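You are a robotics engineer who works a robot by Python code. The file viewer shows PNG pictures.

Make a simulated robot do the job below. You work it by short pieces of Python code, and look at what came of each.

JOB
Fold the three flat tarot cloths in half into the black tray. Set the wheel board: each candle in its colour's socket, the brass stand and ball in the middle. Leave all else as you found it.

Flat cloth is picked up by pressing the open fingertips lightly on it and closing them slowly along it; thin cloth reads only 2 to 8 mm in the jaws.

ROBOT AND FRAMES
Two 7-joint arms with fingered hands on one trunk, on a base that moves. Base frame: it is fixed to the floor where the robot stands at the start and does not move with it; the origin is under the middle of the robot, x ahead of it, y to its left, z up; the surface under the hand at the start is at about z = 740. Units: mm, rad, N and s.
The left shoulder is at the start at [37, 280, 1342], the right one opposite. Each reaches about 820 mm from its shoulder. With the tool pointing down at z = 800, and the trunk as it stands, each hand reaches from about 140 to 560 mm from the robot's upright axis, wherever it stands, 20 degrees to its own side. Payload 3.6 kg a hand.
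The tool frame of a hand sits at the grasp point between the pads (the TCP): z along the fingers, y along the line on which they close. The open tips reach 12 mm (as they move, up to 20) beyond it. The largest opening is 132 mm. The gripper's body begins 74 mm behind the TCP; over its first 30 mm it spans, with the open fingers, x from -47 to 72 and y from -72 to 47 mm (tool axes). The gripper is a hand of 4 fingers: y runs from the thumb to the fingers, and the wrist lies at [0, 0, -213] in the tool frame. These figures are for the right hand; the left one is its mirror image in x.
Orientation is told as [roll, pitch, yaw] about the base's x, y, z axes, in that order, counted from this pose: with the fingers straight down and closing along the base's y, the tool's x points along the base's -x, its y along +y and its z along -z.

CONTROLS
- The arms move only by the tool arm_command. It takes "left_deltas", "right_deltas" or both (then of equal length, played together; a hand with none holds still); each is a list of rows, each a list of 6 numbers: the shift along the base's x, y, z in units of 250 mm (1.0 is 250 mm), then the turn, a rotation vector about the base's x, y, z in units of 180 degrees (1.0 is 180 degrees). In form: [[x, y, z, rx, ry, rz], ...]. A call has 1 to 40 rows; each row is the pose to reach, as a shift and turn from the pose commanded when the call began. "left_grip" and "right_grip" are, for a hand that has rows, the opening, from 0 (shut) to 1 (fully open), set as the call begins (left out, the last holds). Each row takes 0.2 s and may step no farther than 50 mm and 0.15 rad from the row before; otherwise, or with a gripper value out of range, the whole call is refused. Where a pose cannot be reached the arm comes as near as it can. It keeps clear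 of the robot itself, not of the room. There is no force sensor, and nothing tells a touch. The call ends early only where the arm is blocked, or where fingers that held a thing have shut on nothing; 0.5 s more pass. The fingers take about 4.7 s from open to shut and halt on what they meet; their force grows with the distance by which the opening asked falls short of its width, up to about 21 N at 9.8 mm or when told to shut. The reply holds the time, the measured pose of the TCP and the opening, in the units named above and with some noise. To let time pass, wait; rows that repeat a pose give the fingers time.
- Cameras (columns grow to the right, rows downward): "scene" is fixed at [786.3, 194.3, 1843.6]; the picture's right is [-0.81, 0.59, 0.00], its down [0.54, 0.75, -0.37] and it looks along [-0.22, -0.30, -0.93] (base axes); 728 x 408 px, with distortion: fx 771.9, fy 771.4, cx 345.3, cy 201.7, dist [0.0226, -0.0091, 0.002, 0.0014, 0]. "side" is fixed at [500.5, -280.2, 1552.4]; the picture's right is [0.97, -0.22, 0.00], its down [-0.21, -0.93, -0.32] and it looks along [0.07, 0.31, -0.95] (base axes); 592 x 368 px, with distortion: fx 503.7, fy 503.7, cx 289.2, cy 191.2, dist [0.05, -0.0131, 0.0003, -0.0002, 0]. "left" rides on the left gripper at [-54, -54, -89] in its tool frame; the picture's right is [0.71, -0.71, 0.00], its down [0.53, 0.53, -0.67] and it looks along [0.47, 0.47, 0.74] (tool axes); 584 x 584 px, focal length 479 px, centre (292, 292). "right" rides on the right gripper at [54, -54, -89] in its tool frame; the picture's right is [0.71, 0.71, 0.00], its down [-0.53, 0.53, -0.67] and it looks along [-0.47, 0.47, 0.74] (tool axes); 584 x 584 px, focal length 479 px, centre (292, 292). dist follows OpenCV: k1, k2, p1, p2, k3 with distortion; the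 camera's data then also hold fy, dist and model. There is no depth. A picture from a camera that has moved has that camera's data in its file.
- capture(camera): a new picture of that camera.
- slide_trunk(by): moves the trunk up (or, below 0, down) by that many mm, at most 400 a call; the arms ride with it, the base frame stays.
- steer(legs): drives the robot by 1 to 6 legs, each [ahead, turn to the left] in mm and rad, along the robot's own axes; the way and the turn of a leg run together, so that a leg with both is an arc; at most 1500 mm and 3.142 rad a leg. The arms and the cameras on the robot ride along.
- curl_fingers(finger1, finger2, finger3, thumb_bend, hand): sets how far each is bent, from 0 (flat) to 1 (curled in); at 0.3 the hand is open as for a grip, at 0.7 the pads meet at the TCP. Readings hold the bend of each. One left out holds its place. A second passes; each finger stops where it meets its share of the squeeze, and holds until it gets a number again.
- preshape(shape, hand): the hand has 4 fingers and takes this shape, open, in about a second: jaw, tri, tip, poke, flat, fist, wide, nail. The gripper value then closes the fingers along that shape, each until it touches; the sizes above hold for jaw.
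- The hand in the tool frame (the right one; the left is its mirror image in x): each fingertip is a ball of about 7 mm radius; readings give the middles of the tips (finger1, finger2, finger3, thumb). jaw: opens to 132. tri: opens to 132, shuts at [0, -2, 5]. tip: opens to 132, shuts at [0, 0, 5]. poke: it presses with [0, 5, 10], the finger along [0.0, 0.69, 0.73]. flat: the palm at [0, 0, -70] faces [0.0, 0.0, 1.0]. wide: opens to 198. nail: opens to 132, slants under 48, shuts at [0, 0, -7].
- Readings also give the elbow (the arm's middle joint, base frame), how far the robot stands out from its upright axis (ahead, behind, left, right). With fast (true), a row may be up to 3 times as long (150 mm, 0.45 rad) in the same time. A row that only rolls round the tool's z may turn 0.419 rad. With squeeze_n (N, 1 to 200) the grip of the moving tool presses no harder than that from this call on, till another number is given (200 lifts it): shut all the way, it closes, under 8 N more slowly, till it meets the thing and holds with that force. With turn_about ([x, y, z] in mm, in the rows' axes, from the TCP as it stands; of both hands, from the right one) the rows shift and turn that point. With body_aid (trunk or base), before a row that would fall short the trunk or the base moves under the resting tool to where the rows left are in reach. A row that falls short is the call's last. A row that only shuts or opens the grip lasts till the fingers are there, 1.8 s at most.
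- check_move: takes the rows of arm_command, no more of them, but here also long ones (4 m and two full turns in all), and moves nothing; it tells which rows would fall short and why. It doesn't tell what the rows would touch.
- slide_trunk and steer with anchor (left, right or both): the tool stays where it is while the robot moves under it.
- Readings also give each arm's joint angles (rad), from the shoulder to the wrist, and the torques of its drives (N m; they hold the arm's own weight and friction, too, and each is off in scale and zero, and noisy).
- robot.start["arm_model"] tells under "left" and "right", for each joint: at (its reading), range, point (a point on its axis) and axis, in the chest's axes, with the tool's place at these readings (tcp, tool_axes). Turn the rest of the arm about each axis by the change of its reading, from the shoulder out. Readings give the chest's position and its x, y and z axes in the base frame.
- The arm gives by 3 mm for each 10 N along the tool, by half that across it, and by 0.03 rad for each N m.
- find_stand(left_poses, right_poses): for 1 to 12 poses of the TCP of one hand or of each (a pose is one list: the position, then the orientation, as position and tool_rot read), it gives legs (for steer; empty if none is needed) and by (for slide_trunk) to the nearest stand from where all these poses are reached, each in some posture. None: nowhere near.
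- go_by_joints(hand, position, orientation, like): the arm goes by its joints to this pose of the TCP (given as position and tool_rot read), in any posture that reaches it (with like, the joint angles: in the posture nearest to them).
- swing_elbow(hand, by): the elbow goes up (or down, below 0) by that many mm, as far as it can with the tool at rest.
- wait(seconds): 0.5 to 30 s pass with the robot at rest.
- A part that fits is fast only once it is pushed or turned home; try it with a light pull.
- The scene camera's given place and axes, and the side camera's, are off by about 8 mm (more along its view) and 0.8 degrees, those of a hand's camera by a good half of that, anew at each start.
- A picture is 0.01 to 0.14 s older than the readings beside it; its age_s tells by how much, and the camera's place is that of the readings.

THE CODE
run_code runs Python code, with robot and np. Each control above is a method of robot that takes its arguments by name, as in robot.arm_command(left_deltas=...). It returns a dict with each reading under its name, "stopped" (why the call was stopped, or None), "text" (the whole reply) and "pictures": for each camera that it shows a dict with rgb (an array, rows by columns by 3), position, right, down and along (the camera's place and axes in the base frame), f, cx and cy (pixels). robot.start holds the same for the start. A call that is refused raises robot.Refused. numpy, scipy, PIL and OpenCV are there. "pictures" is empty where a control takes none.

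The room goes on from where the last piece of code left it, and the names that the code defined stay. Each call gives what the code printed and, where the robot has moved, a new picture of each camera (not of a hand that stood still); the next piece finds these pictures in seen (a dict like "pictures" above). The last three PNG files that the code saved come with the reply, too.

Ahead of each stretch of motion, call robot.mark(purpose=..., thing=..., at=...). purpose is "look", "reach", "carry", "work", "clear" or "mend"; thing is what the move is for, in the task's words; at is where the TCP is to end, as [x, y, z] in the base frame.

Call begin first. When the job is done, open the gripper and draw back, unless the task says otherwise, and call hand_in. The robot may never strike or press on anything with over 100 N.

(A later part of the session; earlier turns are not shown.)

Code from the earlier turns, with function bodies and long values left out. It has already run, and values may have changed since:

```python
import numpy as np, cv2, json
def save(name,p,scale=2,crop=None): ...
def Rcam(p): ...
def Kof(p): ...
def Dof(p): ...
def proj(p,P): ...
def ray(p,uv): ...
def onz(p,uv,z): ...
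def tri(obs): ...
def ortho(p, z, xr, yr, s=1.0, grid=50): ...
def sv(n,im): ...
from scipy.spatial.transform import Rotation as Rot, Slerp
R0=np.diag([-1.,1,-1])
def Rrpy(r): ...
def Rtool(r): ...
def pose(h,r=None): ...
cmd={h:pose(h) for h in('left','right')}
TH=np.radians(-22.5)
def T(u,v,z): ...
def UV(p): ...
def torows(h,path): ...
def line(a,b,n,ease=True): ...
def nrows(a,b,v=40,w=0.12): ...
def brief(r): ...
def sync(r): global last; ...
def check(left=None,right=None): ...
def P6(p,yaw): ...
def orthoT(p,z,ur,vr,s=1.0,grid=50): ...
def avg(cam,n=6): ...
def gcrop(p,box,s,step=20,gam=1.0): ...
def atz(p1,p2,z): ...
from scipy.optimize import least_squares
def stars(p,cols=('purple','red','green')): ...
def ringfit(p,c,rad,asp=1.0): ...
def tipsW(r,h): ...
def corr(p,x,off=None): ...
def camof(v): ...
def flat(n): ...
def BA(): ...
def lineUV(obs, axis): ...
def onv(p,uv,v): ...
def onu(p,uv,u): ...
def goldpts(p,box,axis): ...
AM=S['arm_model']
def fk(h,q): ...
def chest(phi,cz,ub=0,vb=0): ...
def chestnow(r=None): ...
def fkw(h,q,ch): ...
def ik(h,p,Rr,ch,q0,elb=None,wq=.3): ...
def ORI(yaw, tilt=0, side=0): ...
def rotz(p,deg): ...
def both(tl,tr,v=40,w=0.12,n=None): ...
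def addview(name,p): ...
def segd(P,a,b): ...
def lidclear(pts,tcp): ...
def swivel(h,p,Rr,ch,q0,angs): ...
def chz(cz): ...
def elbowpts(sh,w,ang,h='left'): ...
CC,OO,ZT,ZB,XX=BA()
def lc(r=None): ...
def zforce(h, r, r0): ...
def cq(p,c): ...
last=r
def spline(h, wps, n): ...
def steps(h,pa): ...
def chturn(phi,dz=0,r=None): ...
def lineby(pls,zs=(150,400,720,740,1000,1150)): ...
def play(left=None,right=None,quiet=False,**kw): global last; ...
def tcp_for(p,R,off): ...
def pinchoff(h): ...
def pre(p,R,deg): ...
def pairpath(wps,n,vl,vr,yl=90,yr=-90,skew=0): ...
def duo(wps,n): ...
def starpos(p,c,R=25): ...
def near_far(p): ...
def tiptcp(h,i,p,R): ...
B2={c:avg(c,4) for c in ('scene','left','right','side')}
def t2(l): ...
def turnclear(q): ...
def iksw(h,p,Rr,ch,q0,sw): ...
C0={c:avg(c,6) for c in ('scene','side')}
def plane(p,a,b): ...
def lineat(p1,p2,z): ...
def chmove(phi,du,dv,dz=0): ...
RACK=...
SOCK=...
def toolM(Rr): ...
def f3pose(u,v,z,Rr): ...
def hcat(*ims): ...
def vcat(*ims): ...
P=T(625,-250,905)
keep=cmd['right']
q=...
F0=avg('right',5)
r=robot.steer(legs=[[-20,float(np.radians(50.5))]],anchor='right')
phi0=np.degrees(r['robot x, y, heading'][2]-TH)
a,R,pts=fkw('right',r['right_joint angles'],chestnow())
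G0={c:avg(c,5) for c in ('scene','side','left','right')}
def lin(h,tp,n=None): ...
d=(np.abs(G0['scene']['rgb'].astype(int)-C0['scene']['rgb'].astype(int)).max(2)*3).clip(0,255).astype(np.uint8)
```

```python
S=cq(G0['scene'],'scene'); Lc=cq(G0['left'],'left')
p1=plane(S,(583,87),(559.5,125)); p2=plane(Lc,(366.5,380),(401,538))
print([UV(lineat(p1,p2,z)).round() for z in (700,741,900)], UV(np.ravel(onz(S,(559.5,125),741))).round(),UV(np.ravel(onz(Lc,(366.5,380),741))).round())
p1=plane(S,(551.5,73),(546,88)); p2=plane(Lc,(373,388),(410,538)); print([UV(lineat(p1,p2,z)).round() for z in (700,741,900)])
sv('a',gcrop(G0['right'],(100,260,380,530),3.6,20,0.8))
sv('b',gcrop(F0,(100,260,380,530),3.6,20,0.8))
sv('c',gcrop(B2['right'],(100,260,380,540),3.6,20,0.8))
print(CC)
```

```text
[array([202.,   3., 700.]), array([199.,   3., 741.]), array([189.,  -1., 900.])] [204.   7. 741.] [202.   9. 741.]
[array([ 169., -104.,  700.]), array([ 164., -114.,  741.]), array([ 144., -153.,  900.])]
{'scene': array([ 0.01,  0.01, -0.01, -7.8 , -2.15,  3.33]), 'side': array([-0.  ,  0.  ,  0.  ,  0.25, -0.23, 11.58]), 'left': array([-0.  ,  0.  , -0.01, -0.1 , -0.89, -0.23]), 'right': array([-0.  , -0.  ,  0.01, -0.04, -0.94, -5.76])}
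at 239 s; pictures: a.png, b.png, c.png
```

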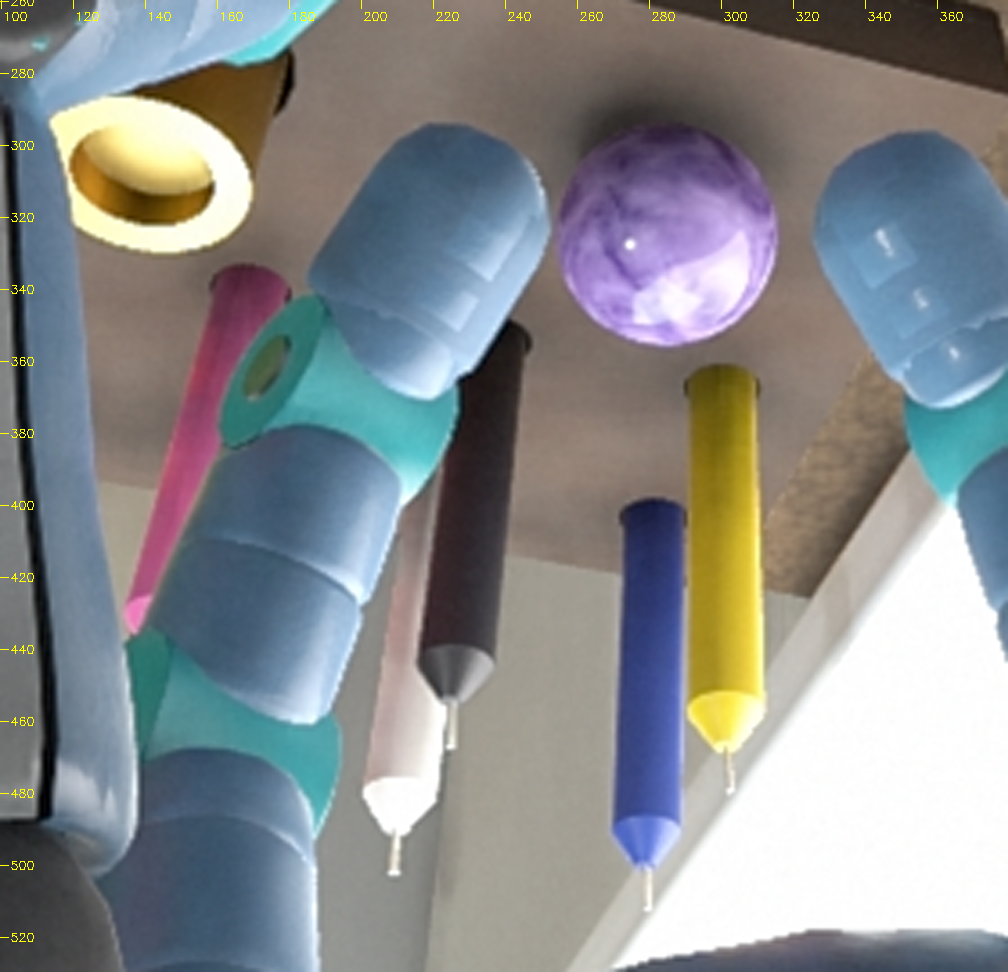

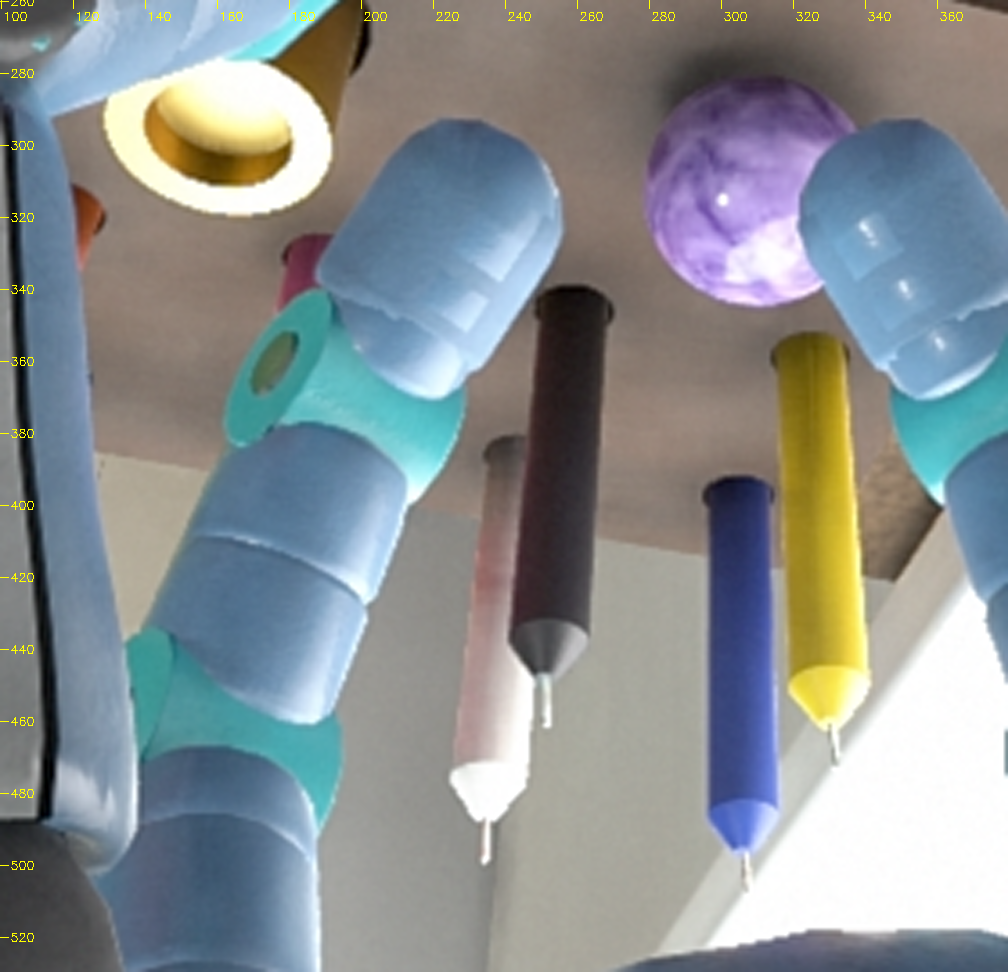

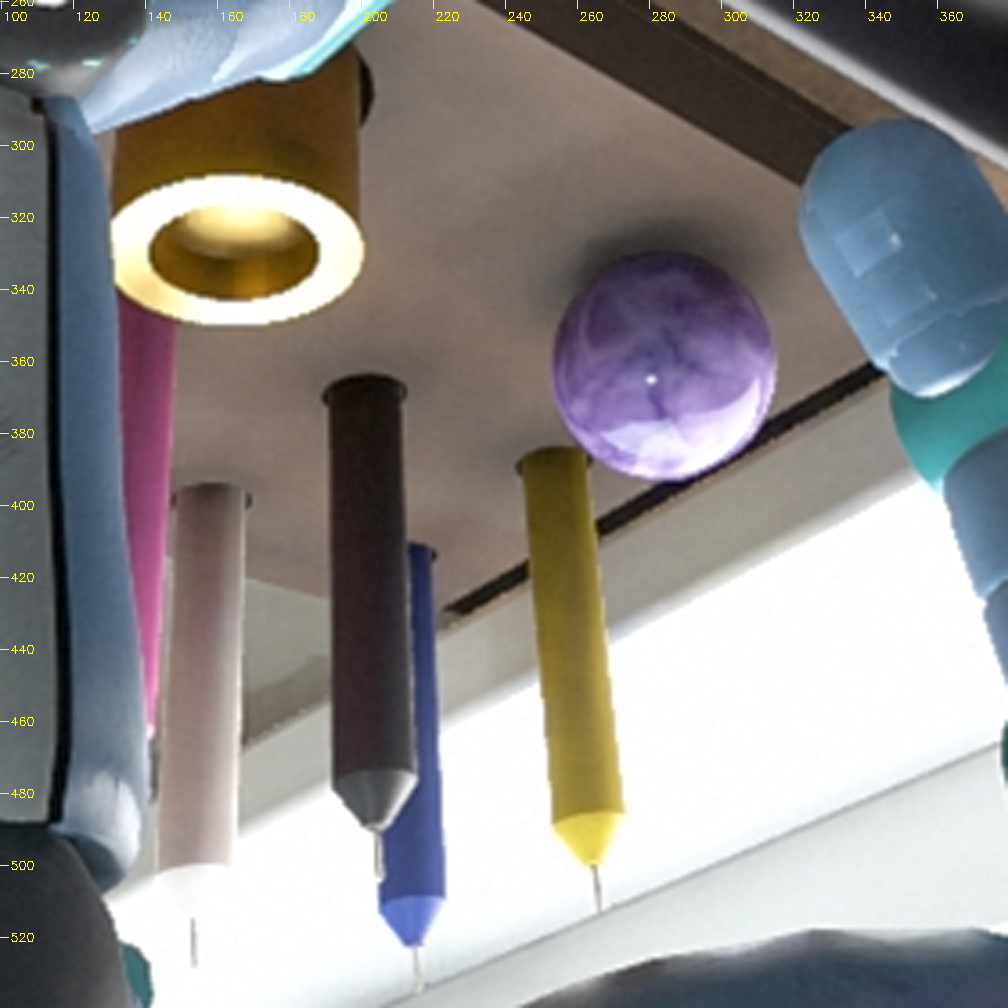

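```python
Vg,Vf,Vb=cq(G0['right'],'right'),cq(F0,'right'),cq(B2['right'],'right')
obs=dict(
 ytip=[(301.5,468.5),(330.5,461.5),(264.7,500)],btip=[(279.5,500.5),(306.3,496.5),(215,522.5)],ktip=[(224.7,454),(250.7,446.5),(204.5,490)],wtip=[(209.5,491),(234.7,487),(153.3,514)],
 ywick=[(302.3,480),(332,472.5),(266,513)],kwick=[(225,467.5),(251.3,461.5),(205,504)],
 ysh=[(301.5,457),(329.7,450.5),(263,489.5)],ksh=[(226.5,444),(252,437.5),(203.5,477.5)],
 yhole=[(300.3,367),(324.5,358.5),(254,389.5)],bhole=[(280.8,403.5),(304.7,397),(211.5,413.5)],khole=[(236,355),(259,346),(201,369.5)],
 ball=[(285.3,324.7),(311,312.7),(284.5,361)],stand=[(139.5,307),(160,297),(165.5,329)])
for k,o in obs.items(): print(k,t2(list(zip((Vg,Vf,Vb),o))))
```

```text
ytip (array([ 698.1, -426.9,  848.5]), array([1.5, 1.1, 0.5]))
btip (array([ 697. , -475.5,  848.2]), array([1.9, 1.1, 0.9]))
ktip (array([ 647.8, -423.8,  848.7]), array([1.8, 0.7, 1.3]))
wtip (array([ 648. , -476. ,  847.6]), array([1.6, 1.3, 0.3]))
ywick (array([ 698.5, -427. ,  855.9]), array([1.5, 0.8, 0.9]))
kwick (array([ 649.3, -426. ,  856.1]), array([1.8, 1.1, 0.7]))
ysh (array([ 697.9, -426.8,  841.3]), array([2.1, 1. , 1.2]))
ksh (array([ 648.5, -425.4,  841.1]), array([2. , 1. , 1.1]))
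yhole (array([ 697.4, -424.7,  769.2]), array([2.2, 1. , 1.4]))
bhole (array([ 696.6, -474.4,  768. ]), array([1.7, 1.4, 0.4]))
khole (array([ 648.3, -425. ,  768.5]), array([1.7, 1.1, 0.8]))
ball (array([ 669.7, -368.5,  784.4]), array([1.9, 1.2, 0.8]))
stand (array([ 580.2, -366.5,  797.6]), array([2.2, 1.4, 0.8]))
at 239 s; pictures: none, as the robot has not moved
```

```python
RACK=dict(orange=(548.5,-424),pink=(598.3,-425),black=(648.3,-425.3),yellow=(698,-426),green=(547.5,-473.5),red=(597.5,-475),white=(647.7,-475.5),blue=(697,-475.8),stand=(580.2,-366.5),ball=(669.7,-368.5))
def chk(ps):
    t=robot.check_move(right_deltas=torows('right',ps))['text']
    return t.split('\n')[0][:420]
def via(*pts):
    out=[]; a=cmd['right']
    for u,v,z,y in pts:
        b=(T(u,v,z),ORI(y)); n=max(1,int(np.linalg.norm(b[0]-a[0])//110)+1); out+=line(a,b,n,False); a=b
    return out
for nm in ('orange','green','pink','red','black','white','stand','ball'):
    for mid in ((640,-130,890,-90),(720,-130,890,-90)):
        ps=via((640,177,890,-45),mid,(*RACK[nm],890,-135),(*RACK[nm],830,-135))
        print(nm,mid[0],len(ps),chk(ps))
```

```text
orange 640 11 right hand would fall short: row 8, 9, 10, 11 (row 8: joint 2 at its end (1 is at the shoulder); short by 3.0 mm and 0.0 rad; another posture of the arm reaches the last pose; with body_aid the robot looks for a place from which the rows are in reach)
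orange 720 12 right hand would fall short: row 10, 11, 12 (row 10: joint 2 at its end (1 is at the shoulder); short by 67.0 mm and 0.157 rad; another posture of the arm reaches the last pose; with body_aid the robot looks for a place from which the rows are in reach)
green 640 12 right hand would fall short: row 9, 10, 11, 12 (row 9: joint 2 at its end (1 is at the shoulder); short by 74.0 mm and 0.175 rad; another posture of the arm reaches the last pose; with body_aid the robot looks for a place from which the rows are in reach)
green 720 12 right hand would fall short: row 10, 11 (row 10: joint 2, 5 at its end (1 is at the shoulder); short by 24.0 mm and 0.052 rad; another posture of the arm reaches the last pose; with body_aid the robot looks for a place from which the rows are in reach)
pink 640 11 right hand would fall short: row 9, 10 (row 9: joint 2 at its end (1 is at the shoulder); short by 70.0 mm and 0.192 rad; another posture of the arm reaches the last pose; with body_aid the robot looks for a place from which the rows are in reach)
pink 720 11 every row is in reach
red 640 12 right hand would fall short: row 9, 10 (row 9: joint 2 at its end (1 is at the shoulder); short by 40.0 mm and 0.087 rad; another posture of the arm reaches the last pose; with body_aid the robot looks for a place from which the rows are in reach)
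red 720 12 every row is in reach
black 640 11 every row is in reach
black 720 11 every row is in reach
white 640 12 every row is in reach
white 720 12 every row is in reach
stand 640 11 right hand would fall short: row 9, 10, 11 (row 9: joint 2 at its end (1 is at the shoulder); short by 56.0 mm and 0.192 rad; another posture of the arm reaches the last pose; with body_aid the robot looks for a place from which the rows are in reach)
stand 720 11 right hand would fall short: row 10 (row 10: joint 2 at its end (1 is at the shoulder); short by 87.0 mm and 0.262 rad; another posture of the arm reaches the last pose; with body_aid the robot looks for a place from which the rows are in reach)
ball 640 11 every row is in reach
ball 720 11 every row is in reach
at 239 s; pictures: scene, side
```

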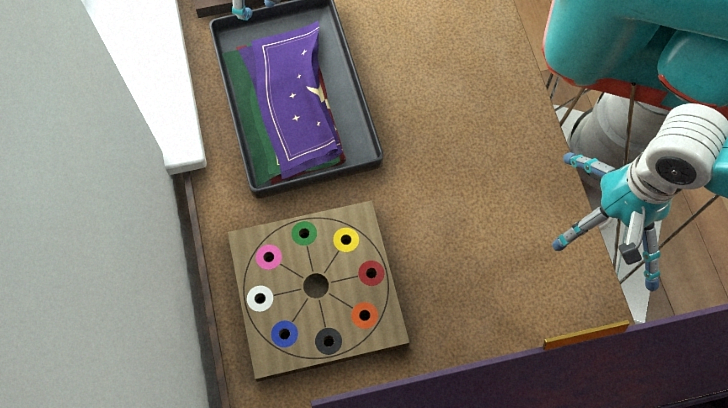

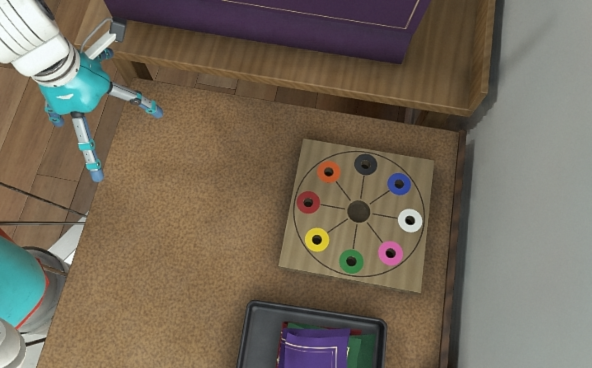

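```python
loR,hiR=np.array(AM['right']['range']).T
def jac(h,q,ch):
    p,R,pts=fkw(h,q,ch); m=AM[h]; Rr=np.eye(3); J=np.zeros((6,7))
    for i in range(7):
        a=np.array(m['axis'][i],float); a/=np.linalg.norm(a); w=ch[1]@Rr@a
        J[:3,i]=np.cross(w,p-pts[i])/1000; J[3:,i]=w*.3; Rr=Rr@cv2.Rodrigues(a*(q[i]-m['at'][i]))[0]
    return p,R,pts,J
def simstep(q,p,Rr,ch,qrest,k,it=4):
    Rt=Rr.as_matrix()@R0
    for j in range(it):
        a,R,pts,J=jac('right',q,ch); e=np.r_[(p-a)/1000,.3*cv2.Rodrigues(Rt@R.T)[0].ravel()]
        free=np.ones(7,bool)
        for _ in range(3):
            Jf=J*free; Ji=Jf.T@np.linalg.inv(Jf@Jf.T+1e-5*np.eye(6)); dq=Ji@e+(np.diag(free*1.)-Ji@Jf)@(k/it*(qrest-q)*free)
            bad=((q+dq>hiR)&(q>hiR-.01))|((q+dq<loR)&(q<loR+.01))
            if not (bad&free).any(): break
            free&=~bad
        q=np.clip(q+dq,loR,hiR)
    a,R,pts,J=jac('right',q,ch)
    return q,np.linalg.norm(p-a),pts
qrest=np.array(AM['right']['at']); print(qrest)
q0=np.array([1.293,0.874,-0.84,1.126,1.342,-1.784,1.11])
for k in (0,.01,.03,.1,.3):
    q=q0.copy()
    for phi in np.linspace(7.5,59.2,60):
        q,e,pts=simstep(q,T(628,-240,905),ORI(-120),chturn(phi),qrest,k)
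    print(k,q.round(2),round(e,1))
print(last['right_joint angles'])
# start height of the trunk and its bow
print(robot.start['chest position'],np.array(robot.start['chest axes'])[2])
```

```text
[ 0.9   0.87 -1.16  1.43  1.25 -1.3  -0.85]
0 [ 0.72  2.56 -1.53  2.05  2.23 -0.86  0.98] 0.0
0.01 [ 0.66  2.57 -1.51  2.05  2.27 -0.83  0.95] 0.0
0.03 [ 0.76  2.56 -1.55  2.05  2.2  -0.88  1.  ] 0.0
0.1 [ 0.84  2.56 -1.58  2.05  2.14 -0.92  1.04] 0.0
0.3 [ 0.81  2.56 -1.57  2.05  2.16 -0.9   1.02] 0.0
[0.574, 2.56, -1.443, 2.044, 2.327, -0.801, 0.908]
[1.6, 0.2, 1331.8] [0. 0. 1.]
at 239 s; pictures: none, as the robot has not moved
```

```python
def chup(dz):
    c,R=chestnow(); f=dz/255.
    hd=last['robot x, y, heading'][2]; fw=np.array([np.cos(hd),np.sin(hd),0]); lf=np.array([-np.sin(hd),np.cos(hd),0])
    return c+[0,0,dz]-fw*11*f, Rot.from_rotvec(-lf*.061*f).as_matrix()@R
def simpath(q,cur,wps,ch,k=.03):
    em=0; q2=0; lim=9; dqm=0; ez=9999
    for u,v,z,y in wps:
        b=(T(u,v,z),ORI(y)); n=max(1,int(np.linalg.norm(b[0]-cur[0])//30)+1)
        for p,Rr in line(cur,b,n,False):
            qn,e,pts=simstep(q,p,Rr,ch,qrest,k,3); dqm=max(dqm,np.abs(qn-q).max()); q=qn; em=max(em,e); q2=max(q2,q[1]); ez=min(ez,pts[3][2])
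        cur=b
    return q,cur,em,q2,dqm,ez
for dz in (0,100,140,170):
    q=np.array(last['right_joint angles']); cur=cmd['right']; ch=chup(dz); print('dz',dz)
    q,cur,*_=simpath(q,(cur[0]+[0,0,dz],cur[1]),[(640,-300,900,-135)],ch)
    for nm in ('yellow','blue','black','pink','orange','green','stand'):
        q,cur,e1,q2,d1,_=simpath(q,cur,[(*RACK[nm],885,-135),(*RACK[nm],830,-135)],ch); qa=q.copy()
        q,cur,e2,q2b,d2,ez=simpath(q,cur,[(*RACK[nm],900,-135),(640,-130,920,-90),(*SOCK[nm],900,-45),(*SOCK[nm],828,-45)],ch); qb=q.copy()
        q,cur,*_=simpath(q,cur,[(*SOCK[nm],890,-45),(660,-130,890,-90)],ch)
        print('  ',nm,round(e1,1),round(e2,1),'q2max',round(max(q2,q2b),2),'dq',round(max(d1,d2),2),qa.round(2),qb.round(2))
```

```text
dz 0
   yellow 0.0 0.0 q2max 2.52 dq 0.14 [ 0.99  2.24 -2.26  1.3   2.71 -0.85  0.41] [ 0.84  1.46 -0.87  1.96  1.51 -1.45  0.94]
   blue 2.5 0.0 q2max 2.51 dq 0.16 [ 1.19  2.2  -2.57  1.09  2.86 -0.94  0.22] [ 1.12  1.04 -0.91  1.09  1.4  -1.58  0.48]
   black 0.0 0.0 q2max 2.56 dq 0.14 [ 0.93  2.38 -2.22  1.53  2.61 -0.75  0.46] [ 1.11  1.   -0.9   1.26  1.37 -1.61  0.68]
   pink 0.0 49.9 q2max 2.57 dq 0.53 [ 0.7   2.43 -2.18  1.73  2.81 -0.6   0.28] [ 0.94  1.43 -0.97  1.51  1.59 -1.42  0.54]
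   orange 24.8 579.3 q2max 2.57 dq 4.86 [ 0.64  2.5  -2.22  1.89  2.86 -0.5   0.17] [ 1.21 -0.27  1.18  1.58 -1.02 -1.95 -0.59]
   green 0.0 0.0 q2max 1.18 dq 0.11 [ 0.55  1.07  2.35  1.72 -1.19 -1.89 -0.96] [ 1.16 -0.11  1.35  1.82 -1.09 -1.99 -1.05]
   stand 0.0 0.0 q2max 0.96 dq 0.09 [ 0.83  0.84  2.09  1.96 -1.21 -1.93 -0.85] [ 1.18 -0.12  1.24  1.59 -1.01 -1.97 -0.77]
dz 100
   yellow 23.0 11.6 q2max 2.28 dq 0.26 [ 1.11  2.04 -2.57  1.35  2.86 -0.59  0.38] [ 0.89  1.36 -1.23  1.83  1.4  -1.17  0.95]
   blue 45.3 34.3 q2max 2.29 dq 0.22 [ 1.07  2.08 -2.57  1.33  2.86 -0.59  0.33] [ 1.08  0.93 -1.17  0.9   1.5  -1.31  0.41]
   black 12.4 0.0 q2max 2.32 dq 0.21 [ 1.07  2.12 -2.57  1.49  2.86 -0.5   0.32] [ 1.05  0.91 -1.1   1.09  1.39 -1.36  0.62]
   pink 7.0 0.0 q2max 2.37 dq 0.14 [ 1.02  2.2  -2.57  1.65  2.86 -0.4   0.26] [ 0.76  1.25 -0.94  1.37  1.44 -1.3   0.5 ]
   orange 9.0 0.0 q2max 2.44 dq 0.16 [ 0.96  2.27 -2.57  1.78  2.86 -0.35  0.2 ] [ 0.86  0.93 -0.88  1.44  1.22 -1.49  0.83]
   green 30.4 17.1 q2max 2.45 dq 0.14 [ 0.93  2.3  -2.57  1.74  2.86 -0.36  0.16] [ 0.55  1.31 -0.76  1.68  1.34 -1.34  0.7 ]
   stand 0.0 0.0 q2max 2.39 dq 0.14 [ 0.75  2.18 -2.28  1.86  2.8  -0.25  0.41] [ 0.79  1.1  -0.88  1.44  1.31 -1.41  0.69]
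dz 140
   yellow 798.3 503.1 q2max 2.57 dq 5.72 [-1.15  2.57  1.82  1.92 -2.86 -2.01  3.  ] [ 1.58 -0.17  2.34  1.74 -1.31 -1.11 -1.14]
   blue 0.0 0.0 q2max 0.94 dq 0.17 [ 0.14  0.88  2.07  0.91 -0.48 -1.67 -0.12] [ 0.93  0.25  0.78  0.75 -0.35 -1.61 -0.21]
   black 0.0 0.0 q2max 0.73 dq 0.16 [ 0.27  0.63  2.02  1.38 -0.5  -1.85 -0.22] [ 0.88  0.06  0.77  0.98 -0.42 -1.7  -0.17]
   pink 0.0 0.0 q2max 0.7 dq 0.14 [ 0.32  0.57  2.13  1.58 -0.57 -1.88 -0.39] [ 0.74  0.11  1.01  1.29 -0.48 -1.81 -0.56]
   orange 0.0 0.0 q2max 0.68 dq 0.12 [ 0.37  0.54  2.26  1.74 -0.64 -1.89 -0.58] [ 0.77 -0.15  0.8   1.34 -0.53 -1.81 -0.26]
   green 0.0 0.0 q2max 0.75 dq 0.14 [ 0.22  0.6   2.29  1.58 -0.57 -1.89 -0.55] [ 0.7  -0.1   1.08  1.61 -0.59 -1.87 -0.69]
   stand 0.0 0.0 q2max 0.59 dq 0.12 [ 0.48  0.45  2.13  1.8  -0.66 -1.89 -0.46] [ 0.75 -0.04  0.91  1.35 -0.51 -1.82 -0.42]
dz 170
   yellow 382.0 305.8 q2max 2.57 dq 5.72 [ 1.37  1.87 -2.57  1.23 -2.86 -0.61  0.01] [ 0.25  0.25  0.4   1.62 -2.86  1.92  3.  ]
   blue 335.8 569.0 q2max 2.57 dq 5.72 [-1.15  1.23 -2.57  0.03  2.86  1.74  3.  ] [-1.15  2.57 -2.57  0.03  2.86  2.01  3.  ]
   black 442.4 591.4 q2max 2.56 dq 0.11 [-1.15  1.21 -2.57  0.03  2.86  1.86  3.  ] [-1.15  2.56 -2.57  0.03  2.86  2.01  3.  ]
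   pink 444.8 536.8 q2max 2.56 dq 0.11 [-1.15  1.14 -2.57  0.03  2.86  1.89  3.  ] [-1.15  2.56 -2.57  0.03  2.86  2.01  3.  ]
   orange 446.2 598.0 q2max 2.56 dq 0.11 [-1.15  1.07 -2.57  0.03  2.86  1.91  3.  ] [-1.15  2.56 -2.57  0.03  2.86  2.01  3.  ]
   green 445.9 544.6 q2max 2.57 dq 0.12 [-1.15  1.03 -2.57  0.03  2.86  1.86  2.99] [-1.15  2.57 -2.57  0.03  2.86  2.01  2.99]
   stand 445.7 562.1 q2max 2.56 dq 0.11 [-1.15  1.16 -2.57  0.03  2.86  1.95  2.99] [-1.15  2.56 -2.57  0.03  2.86  2.01  2.99]
at 239 s; pictures: none, as the robot has not moved
```

```python
print({k:v for k,v in G0['right'].items() if k!='rgb'})
def toolcam(x=None):
    # the right camera in the tool frame, with mount correction x
    al=np.array([-0.47,0.47,0.74]); 
    p=dict(G0['right']); P,Rr=pose('right',last); M=toolM(Rr)
    return p
P,Rr=pose('right',last); M=toolM(Rr)
print('cam in tool',M.T@(np.array(G0['right']['position'])-P),[np.round(M.T@np.array(G0['right'][k]),4) for k in('right','down','along')])
print(last['right_fingertips'])
sv('a',gcrop(G0['right'],(150,150,450,400),3.4,20,0.8))
```

```text
{'position': array([ 504.6, -379.9,  994.9]), 'right': array([ 0.99, -0.11,  0.  ]), 'down': array([-0.08, -0.74,  0.67]), 'along': array([-0.07, -0.67, -0.74]), 'f': 479.3, 'cx': 292.0, 'cy': 292.0, 'age_s': 0.026}
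cam in tool [ 54.15 -52.46 -89.41] [array([0.71, 0.71, 0.  ]), array([-0.53,  0.53, -0.67]), array([-0.47,  0.47,  0.74])]
[[24.5, -0.6, 4.9], [0.2, 24.6, 4.7], [-25.0, -0.5, 4.6], [0.5, -25.3, 4.7]]
at 239 s; pictures: a.png
```

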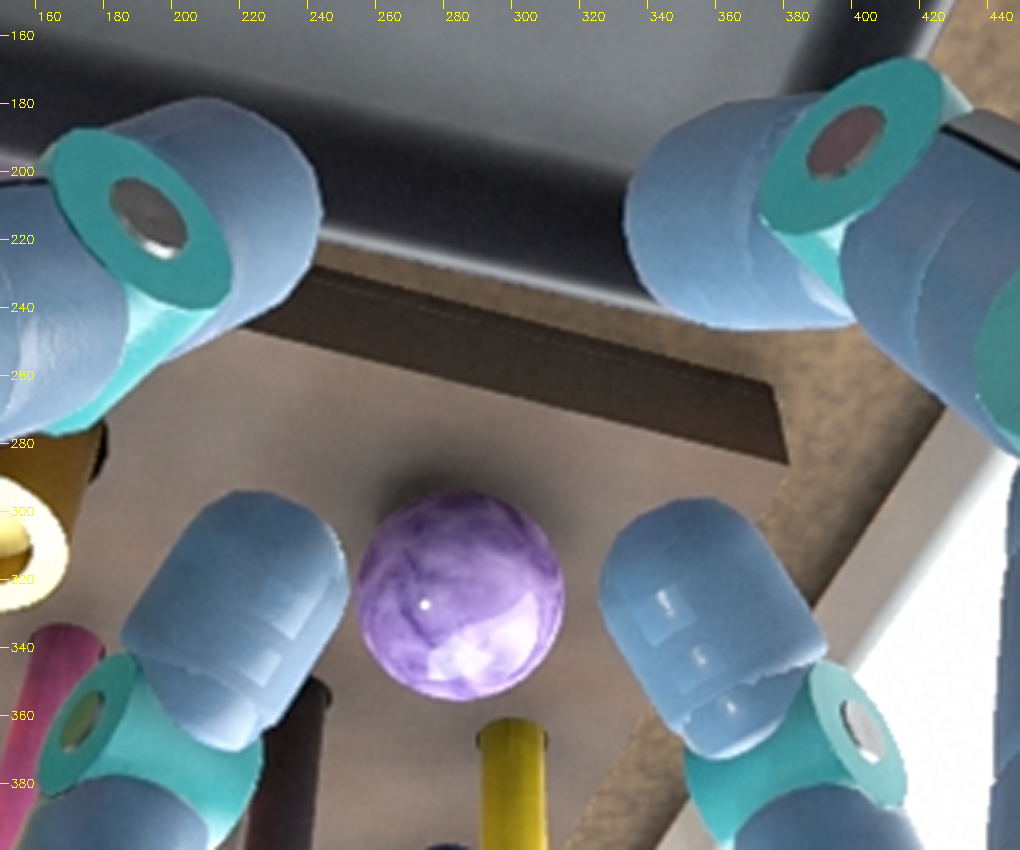

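```python
np.set_printoptions(precision=3,suppress=True)
al=np.array([-0.47,0.47,0.74]); 
rt=M.T@np.array(G0['right']['right']); dn=M.T@np.array(G0['right']['down']); al=M.T@np.array(G0['right']['along']); print(rt,dn,al,CC['right'])
ang=np.arccos(al[2]); s=np.sin(ang)/np.sqrt(2)
TC=dict(f=479.3,cx=292.,cy=292.,position=np.array([54.,-54,-89]),right=np.array([1,1,0])/np.sqrt(2),along=np.array([-s,s,np.cos(ang)]))
TC['down']=np.cross(TC['along'],TC['right']); print(TC, np.degrees(ang))
TCc=corr(TC,CC['right'])
tips=np.array([[24.7,0,4.9],[0,24.7,4.9],[-24.7,0,4.9],[0,-25,4.9]])
print(proj(TC,tips),proj(TCc,tips),TCc['position'])
def ony(p,uv,y):
    d=ray(p,uv)[0]; return p['position']+d*(y-p['position'][1])/d[1]
print('DIP',ony(TCc,(398,191.5),-7.5),'PIP',ony(TCc,(473,239),-9.5))
```

```text
[0.707 0.707 0.002] [-0.525  0.528 -0.668] [-0.473  0.471  0.744] [-0.003 -0.     0.006 -0.039 -0.937 -5.761]
{'f': 479.3, 'cx': 292.0, 'cy': 292.0, 'position': array([ 54., -54., -89.]), 'right': array([0.707, 0.707, 0.   ]), 'along': array([-0.472,  0.472,  0.744]), 'down': array([-0.526,  0.526, -0.668])} 41.910294921432794
[[368.643 209.117]
 [355.152 317.7  ]
 [228.848 317.7  ]
 [214.326 208.315]] [[365.268 218.928]
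 [352.416 321.529]
 [231.355 320.841]
 [218.756 217.339]] [ 57.186 -57.242 -92.661]
DIP [37.498 -7.5   -7.086] PIP [ 46.999  -9.5   -34.856]
at 239 s; pictures: none, as the robot has not moved
```

```python
obsT=np.array([(366,213),(354.5,324.5),(223.5,322.5),(211,211)])
def fT(x):
    return np.r_[((proj(corr(TC,x),tips*[1.02,1.02,1])-obsT)/2).ravel(),(x[:3]-CC['right'][:3])/.003,x[3:5]/2,(x[5]+1.5)/2.5]
XR=least_squares(fT,np.zeros(6)).x; print(XR,proj(corr(TC,XR),tips*[1.02,1.02,1])-obsT)
def rc(p): return corr(p,XR)
Vg,Vf,Vb=rc(G0['right']),rc(F0),rc(B2['right'])
for k,o in obs.items(): print(k,t2(list(zip((Vg,Vf,Vb),o))))
```

```text
[-0.003 -0.     0.006  0.729 -0.752 -0.307] [[ 1.175  0.376]
 [-1.316 -1.337]
 [ 1.352 -0.091]
 [-1.037  0.627]]
ytip (array([ 698.3, -425.4,  846.9]), array([1.4, 1.2, 0.2]))
btip (array([ 697.3, -473.2,  846.7]), array([1.8, 1.2, 0.6]))
ktip (array([ 649. , -422.5,  847.1]), array([1.6, 0.8, 1. ]))
wtip (array([ 649.2, -473.9,  846. ]), array([1.4, 1.4, 0. ]))
ywick (array([ 698.7, -425.5,  854.3]), array([1.4, 0.8, 0.6]))
kwick (array([ 650.4, -424.6,  854.4]), array([1.7, 1.3, 0.4]))
ysh (array([ 698.2, -425.4,  839.9]), array([2. , 1.2, 0.8]))
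ksh (array([ 649.6, -424.1,  839.7]), array([1.9, 1.2, 0.7]))
yhole (array([ 697.7, -423.4,  768.9]), array([2.1, 1.2, 1. ]))
bhole (array([ 696.9, -472.3,  767.7]), array([1.6, 1.6, 0. ]))
khole (array([ 649.4, -423.8,  768.2]), array([1.5, 1.2, 0.4]))
ball (array([ 670.5, -368.1,  783.9]), array([1.7, 1.3, 0.4]))
stand (array([ 582.5, -366.3,  796.8]), array([2.1, 1.7, 0.4]))
at 239 s; pictures: none, as the robot has not moved
```

```python
P=T(649.3,-424.5,880)
a=spline('right',[(.7,T(647,-400,900),ORI(-133)),(1,P,ORI(-135))],10)
print(steps('right',a),check(None,a+line(a[-1],(T(649.3,-424.5,830),ORI(-135)),4))[:200])
robot.mark(purpose="reach",thing="black candle",at=list(map(float,T(649.3,-424.5,831))))
r=play(right=a,right_grip=0.26); print(r['right_joint angles'])
H0=avg('right',6)
sv('a',gcrop(H0,(100,120,480,500),2.6,20,0.7))
```

```text
(np.float64(30.6), 0.043) right hand would fall short: row 1, 2, 3 (row 1: joint 2 at its end (1 is at the shoulder); short by 6.0 mm and 0.0 rad; another posture of the arm reaches the last pose; with body_aid the robot looks
!! None ['right hand out of reach, approached as far as the arm can: row 1 (row 1: joint 2 at its end (1 is at the shoulder); short by 6.0 mm and 0.0 rad)']
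t 239.7 stopped None base [11.7, -25.8, 0.646] chest [22.6, -19.2, 1077.9]
  left [320.2, 106.0, 890.2] uv [255.262 220.466 890.2  ] [-0.126, 0.01, 1.389] w 130.7 elb [162.9, 362.0, 1172.1]
  right [492.8, -471.4, 905.1] uv [ 635.685 -246.93   905.1  ] [0.003, -0.002, -2.48] w 33.5 elb [259.3, -455.0, 1289.9]
[0.744, 2.559, -1.553, 2.011, 2.227, -0.878, 0.944]
at 240 s; pictures: scene, right, side, a.png
```

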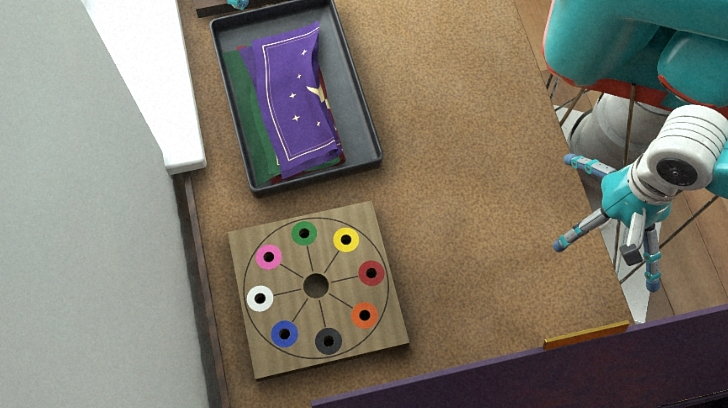

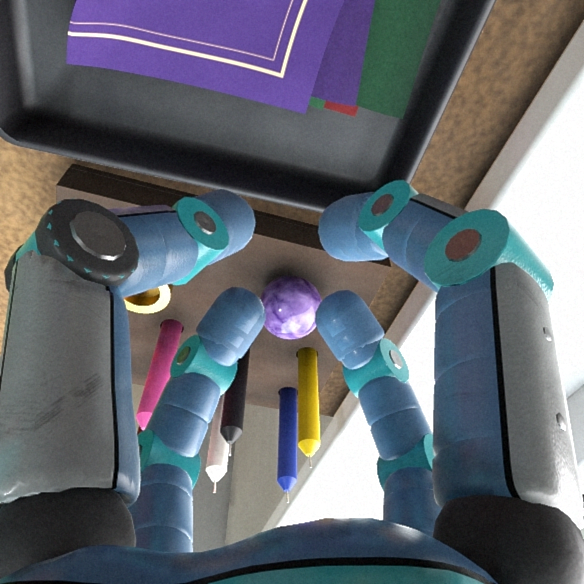

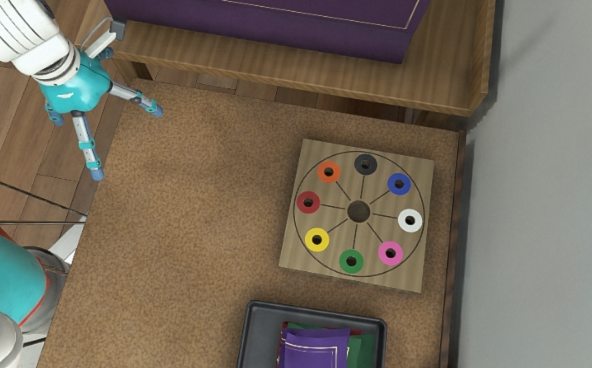

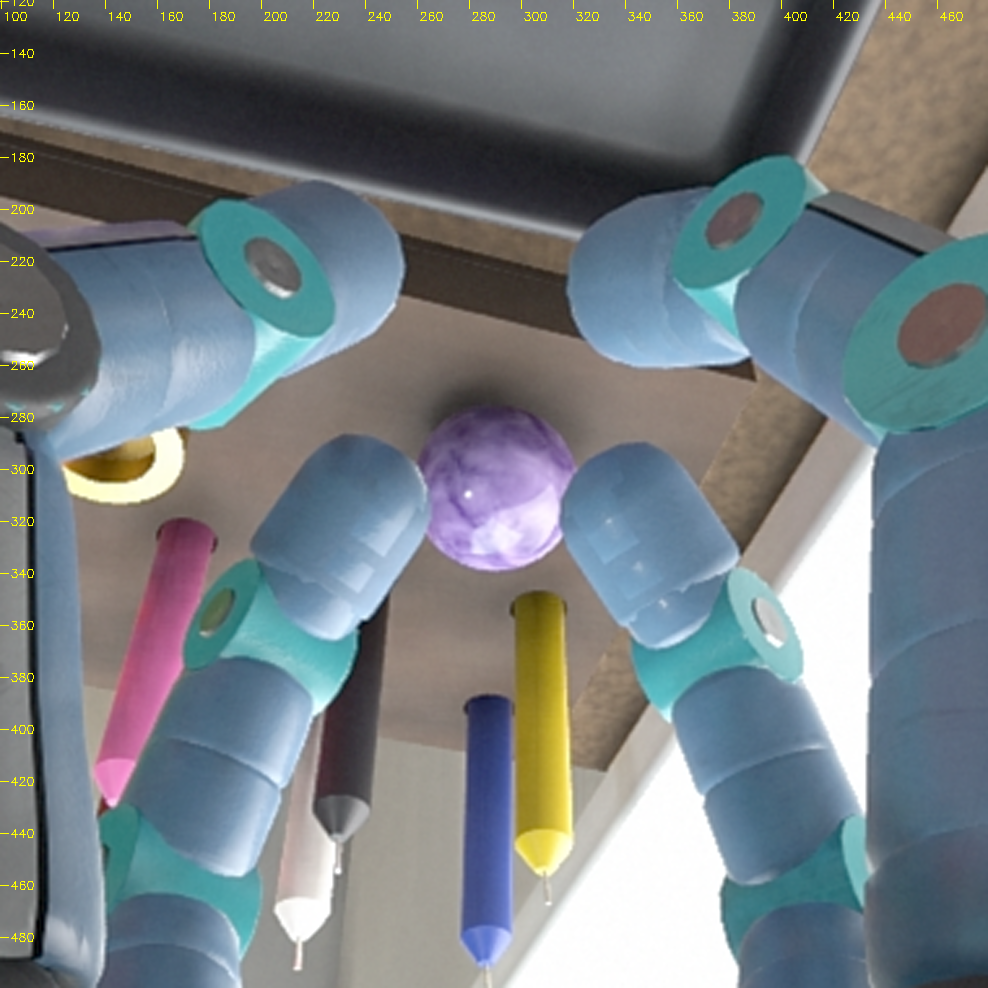

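```python
def ok(right=None,left=None):
    t=check(left,right); 
    if not t.startswith('every'): print('CHECK:',t.split('\n')[0][:300])
    return t.startswith('every')
P=T(649.3,-424.5,880)
for um in (660,675,690):
    a=spline('right',[(.45,T(um,-325,897),ORI(-127)),(1,P,ORI(-135))],10)
    g=(T(649.3,-424.5,830),ORI(-135)); l=(T(649.3,-424.5,885),ORI(-135)); m=(T(690,-130,900),ORI(-90)); e=(T(640,258,860),ORI(-45))
    print(um,steps('right',a),ok(a+line(a[-1],g,3)+line(g,l,3)+line(l,m,8,False)+line(m,e,8,False)))
```

```text
660 (np.float64(21.2), 0.033) True
675 (np.float64(21.6), 0.033) True
690 (np.float64(23.0), 0.033) True
at 240 s; pictures: scene, side
```

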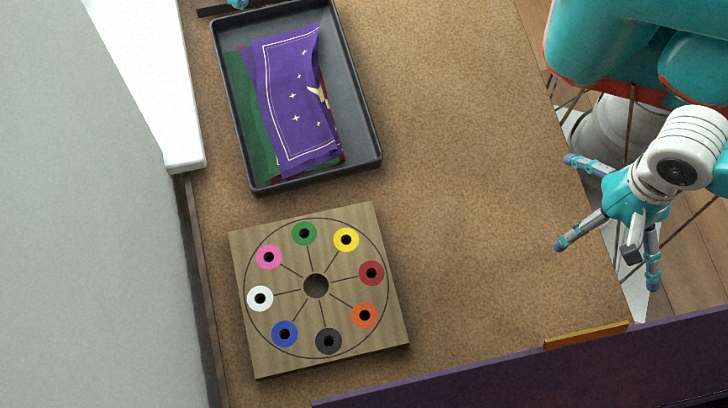

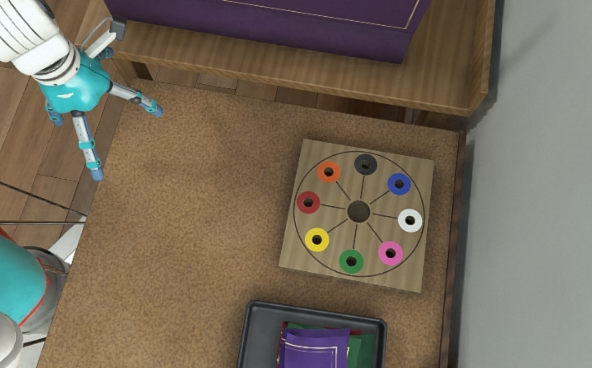

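```python
a=spline('right',[(.45,T(665,-325,897),ORI(-127)),(1,P,ORI(-135))],9)
if ok(a):
    r=play(right=a); print(r['right_joint angles'])
H0=avg('right',6); rH0=r
sv('a',gcrop(H0,(100,120,480,500),2.6,20,0.7))
```

```text
t 242.0 stopped None base [13.1, -25.7, 0.643] chest [22.2, -19.3, 1077.9]
  left [320.4, 104.9, 889.9] uv [255.868 219.527 889.9  ] [-0.124, 0.01, 1.389] w 130.7 elb [162.9, 360.2, 1172.1]
  right [436.1, -641.8, 879.9] uv [ 648.51  -426.058  879.9  ] [-0.002, 0.002, -2.752] w 34.3 elb [249.0, -485.9, 1250.9]
[0.963, 2.51, -2.086, 1.531, 2.459, -0.92, 0.557]
at 242 s; pictures: scene, right, side, a.png
```

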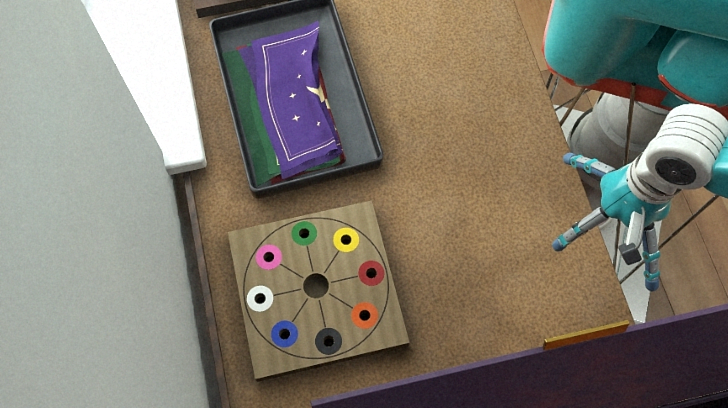

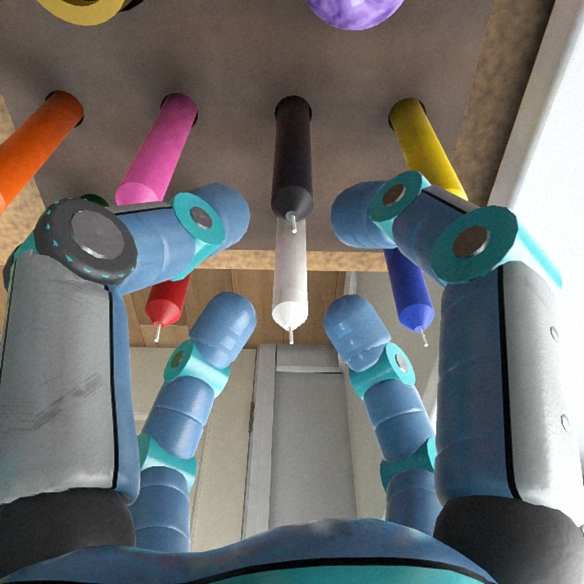

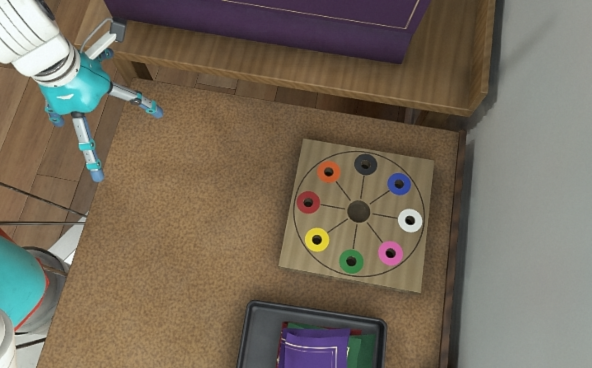

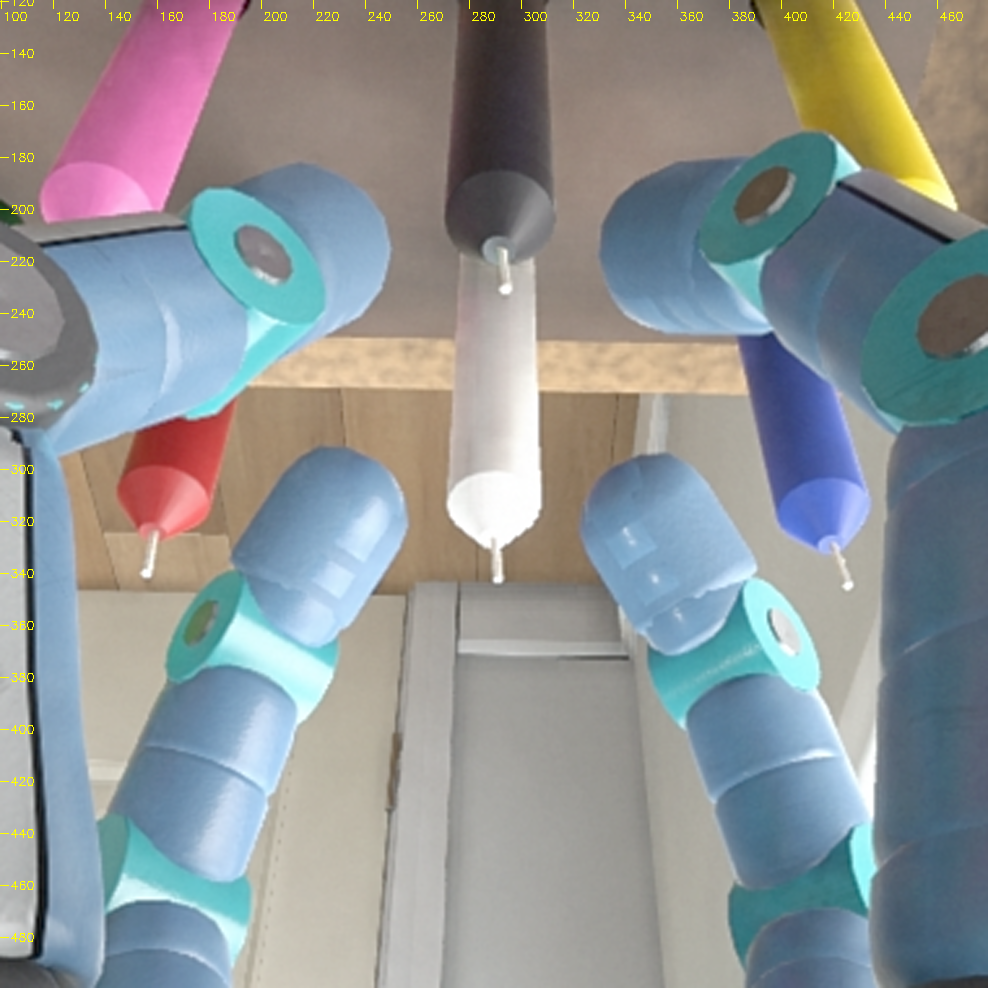

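```python
Vh=rc(H0)
for k,px in dict(ktip=(291,215.5),wtip=(290.3,328),btip=(419.5,329),ksh=(291.5,203),yhole=(407,114),khole=(293,112)).items():
    print(k,t2([(Vh,px),(Vg,obs[k][0])]),t2([(Vh,px),(Vg,obs[k][0]),(Vf,obs[k][1])]))
sv('a',gcrop(H0,(20,70,450,150),2.4,20,0.7))
for z in (764,766,768):
    hs=[UV(np.ravel(onz(Vh,px,z))) for px in ((64,108),(178.5,110),(293,112),(407,114))]; print(z,np.round(hs,1).tolist())
for z in (838,840,842):
    hs=[UV(np.ravel(onz(Vh,px,z))) for px in ((139.5,196.5),(291.5,203),(162.5,310.5),(289.7,314.5),(416,316))]; print(z,np.round(hs,1).tolist())
```

```text
ktip (array([ 649.9, -432.3,  839.8]), array([0.3, 0.3])) (array([ 650.1, -431. ,  841.7]), array([0.5, 1.1, 1.2]))
wtip (array([ 649.5, -482.6,  840.5]), array([0.2, 0.2])) (array([ 649.7, -479.5,  843.3]), array([0.4, 1.4, 1.5]))
btip (array([ 699.8, -483.9,  839.6]), array([0.4, 0.4])) (array([ 699.1, -480.7,  842.7]), array([0.9, 1.4, 1.7]))
ksh (array([ 650.1, -431.7,  833.2]), array([0.4, 0.4])) (array([ 650.3, -430.1,  835.7]), array([0.6, 1.5, 1.5]))
yhole (array([ 700.1, -431.1,  759.7]), array([0., 0.])) (array([ 699.8, -430. ,  762.4]), array([0.4, 1.5, 1.6]))
khole (array([ 649.8, -429.7,  761.3]), array([0.2, 0.2])) (array([ 650.2, -428.8,  763.5]), array([0.2, 1.3, 1.4]))
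764 [[552.0, -427.2, 764.0], [600.9, -427.9, 764.0], [650.0, -428.6, 764.0], [699.1, -429.4, 764.0]]
766 [[552.9, -426.4, 766.0], [601.4, -427.1, 766.0], [650.0, -427.9, 766.0], [698.6, -428.6, 766.0]]
768 [[553.9, -425.7, 768.0], [601.9, -426.4, 768.0], [650.0, -427.1, 768.0], [698.1, -427.8, 768.0]]
838 [[602.3, -426.8, 838.0], [649.7, -428.9, 838.0], [600.7, -476.0, 838.0], [649.1, -477.9, 838.0], [697.4, -478.4, 838.0]]
840 [[603.1, -425.6, 840.0], [649.8, -427.7, 840.0], [601.5, -474.1, 840.0], [649.1, -475.9, 840.0], [696.7, -476.4, 840.0]]
842 [[603.8, -424.4, 842.0], [649.8, -426.5, 842.0], [602.2, -472.1, 842.0], [649.1, -474.0, 842.0], [696.0, -474.5, 842.0]]
at 242 s; pictures: a.png
```

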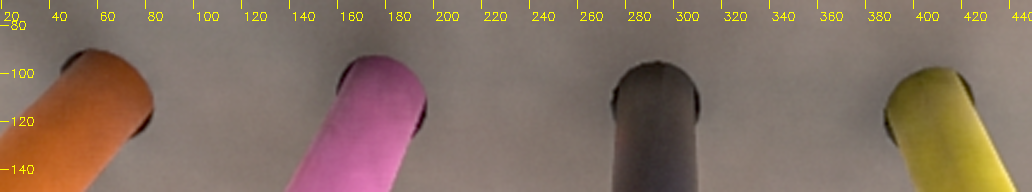

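```python
p0=robot.start['pictures']['right']; print(robot.start['right_fingertips'],robot.start['right_gripper_width'],robot.start['right_shape'])
def circ(im,cam,c,rad,col,s=1,o=(0,0)):
    # silhouette of a ball
    d=np.array(c,float)-cam['position']; L=np.linalg.norm(d); d/=L; e1=np.cross(d,[0,0,1.]); e1/=np.linalg.norm(e1); e2=np.cross(d,e1)
    t=np.linspace(0,2*np.pi,60); a=np.arcsin(rad/L)
    pts=cam['position']+L*(np.cos(a)*d+np.sin(a)*(np.cos(t)[:,None]*e1+np.sin(t)[:,None]*e2))
    uv=(proj(cam,pts)-o+.5)*s; cv2.polylines(im,[np.round(uv*8).astype(np.int32)],False,col,1,cv2.LINE_AA,3)
im=gcrop(p0,(0,0,584,584),1.8,50,0.7)
for t in robot.start['right_fingertips']:
    circ(im,corr(TC,XR),t,7.5,(255,255,0),1.8); circ(im,TCc,t,7.5,(255,0,0),1.8)
sv('a',im)
```

```text
[[72.5, 0.5, 4.4], [0.7, 72.4, 4.9], [-72.2, -0.6, 5.0], [0.1, -72.5, 4.6]] 131.8 jaw
at 242 s; pictures: a.png
```

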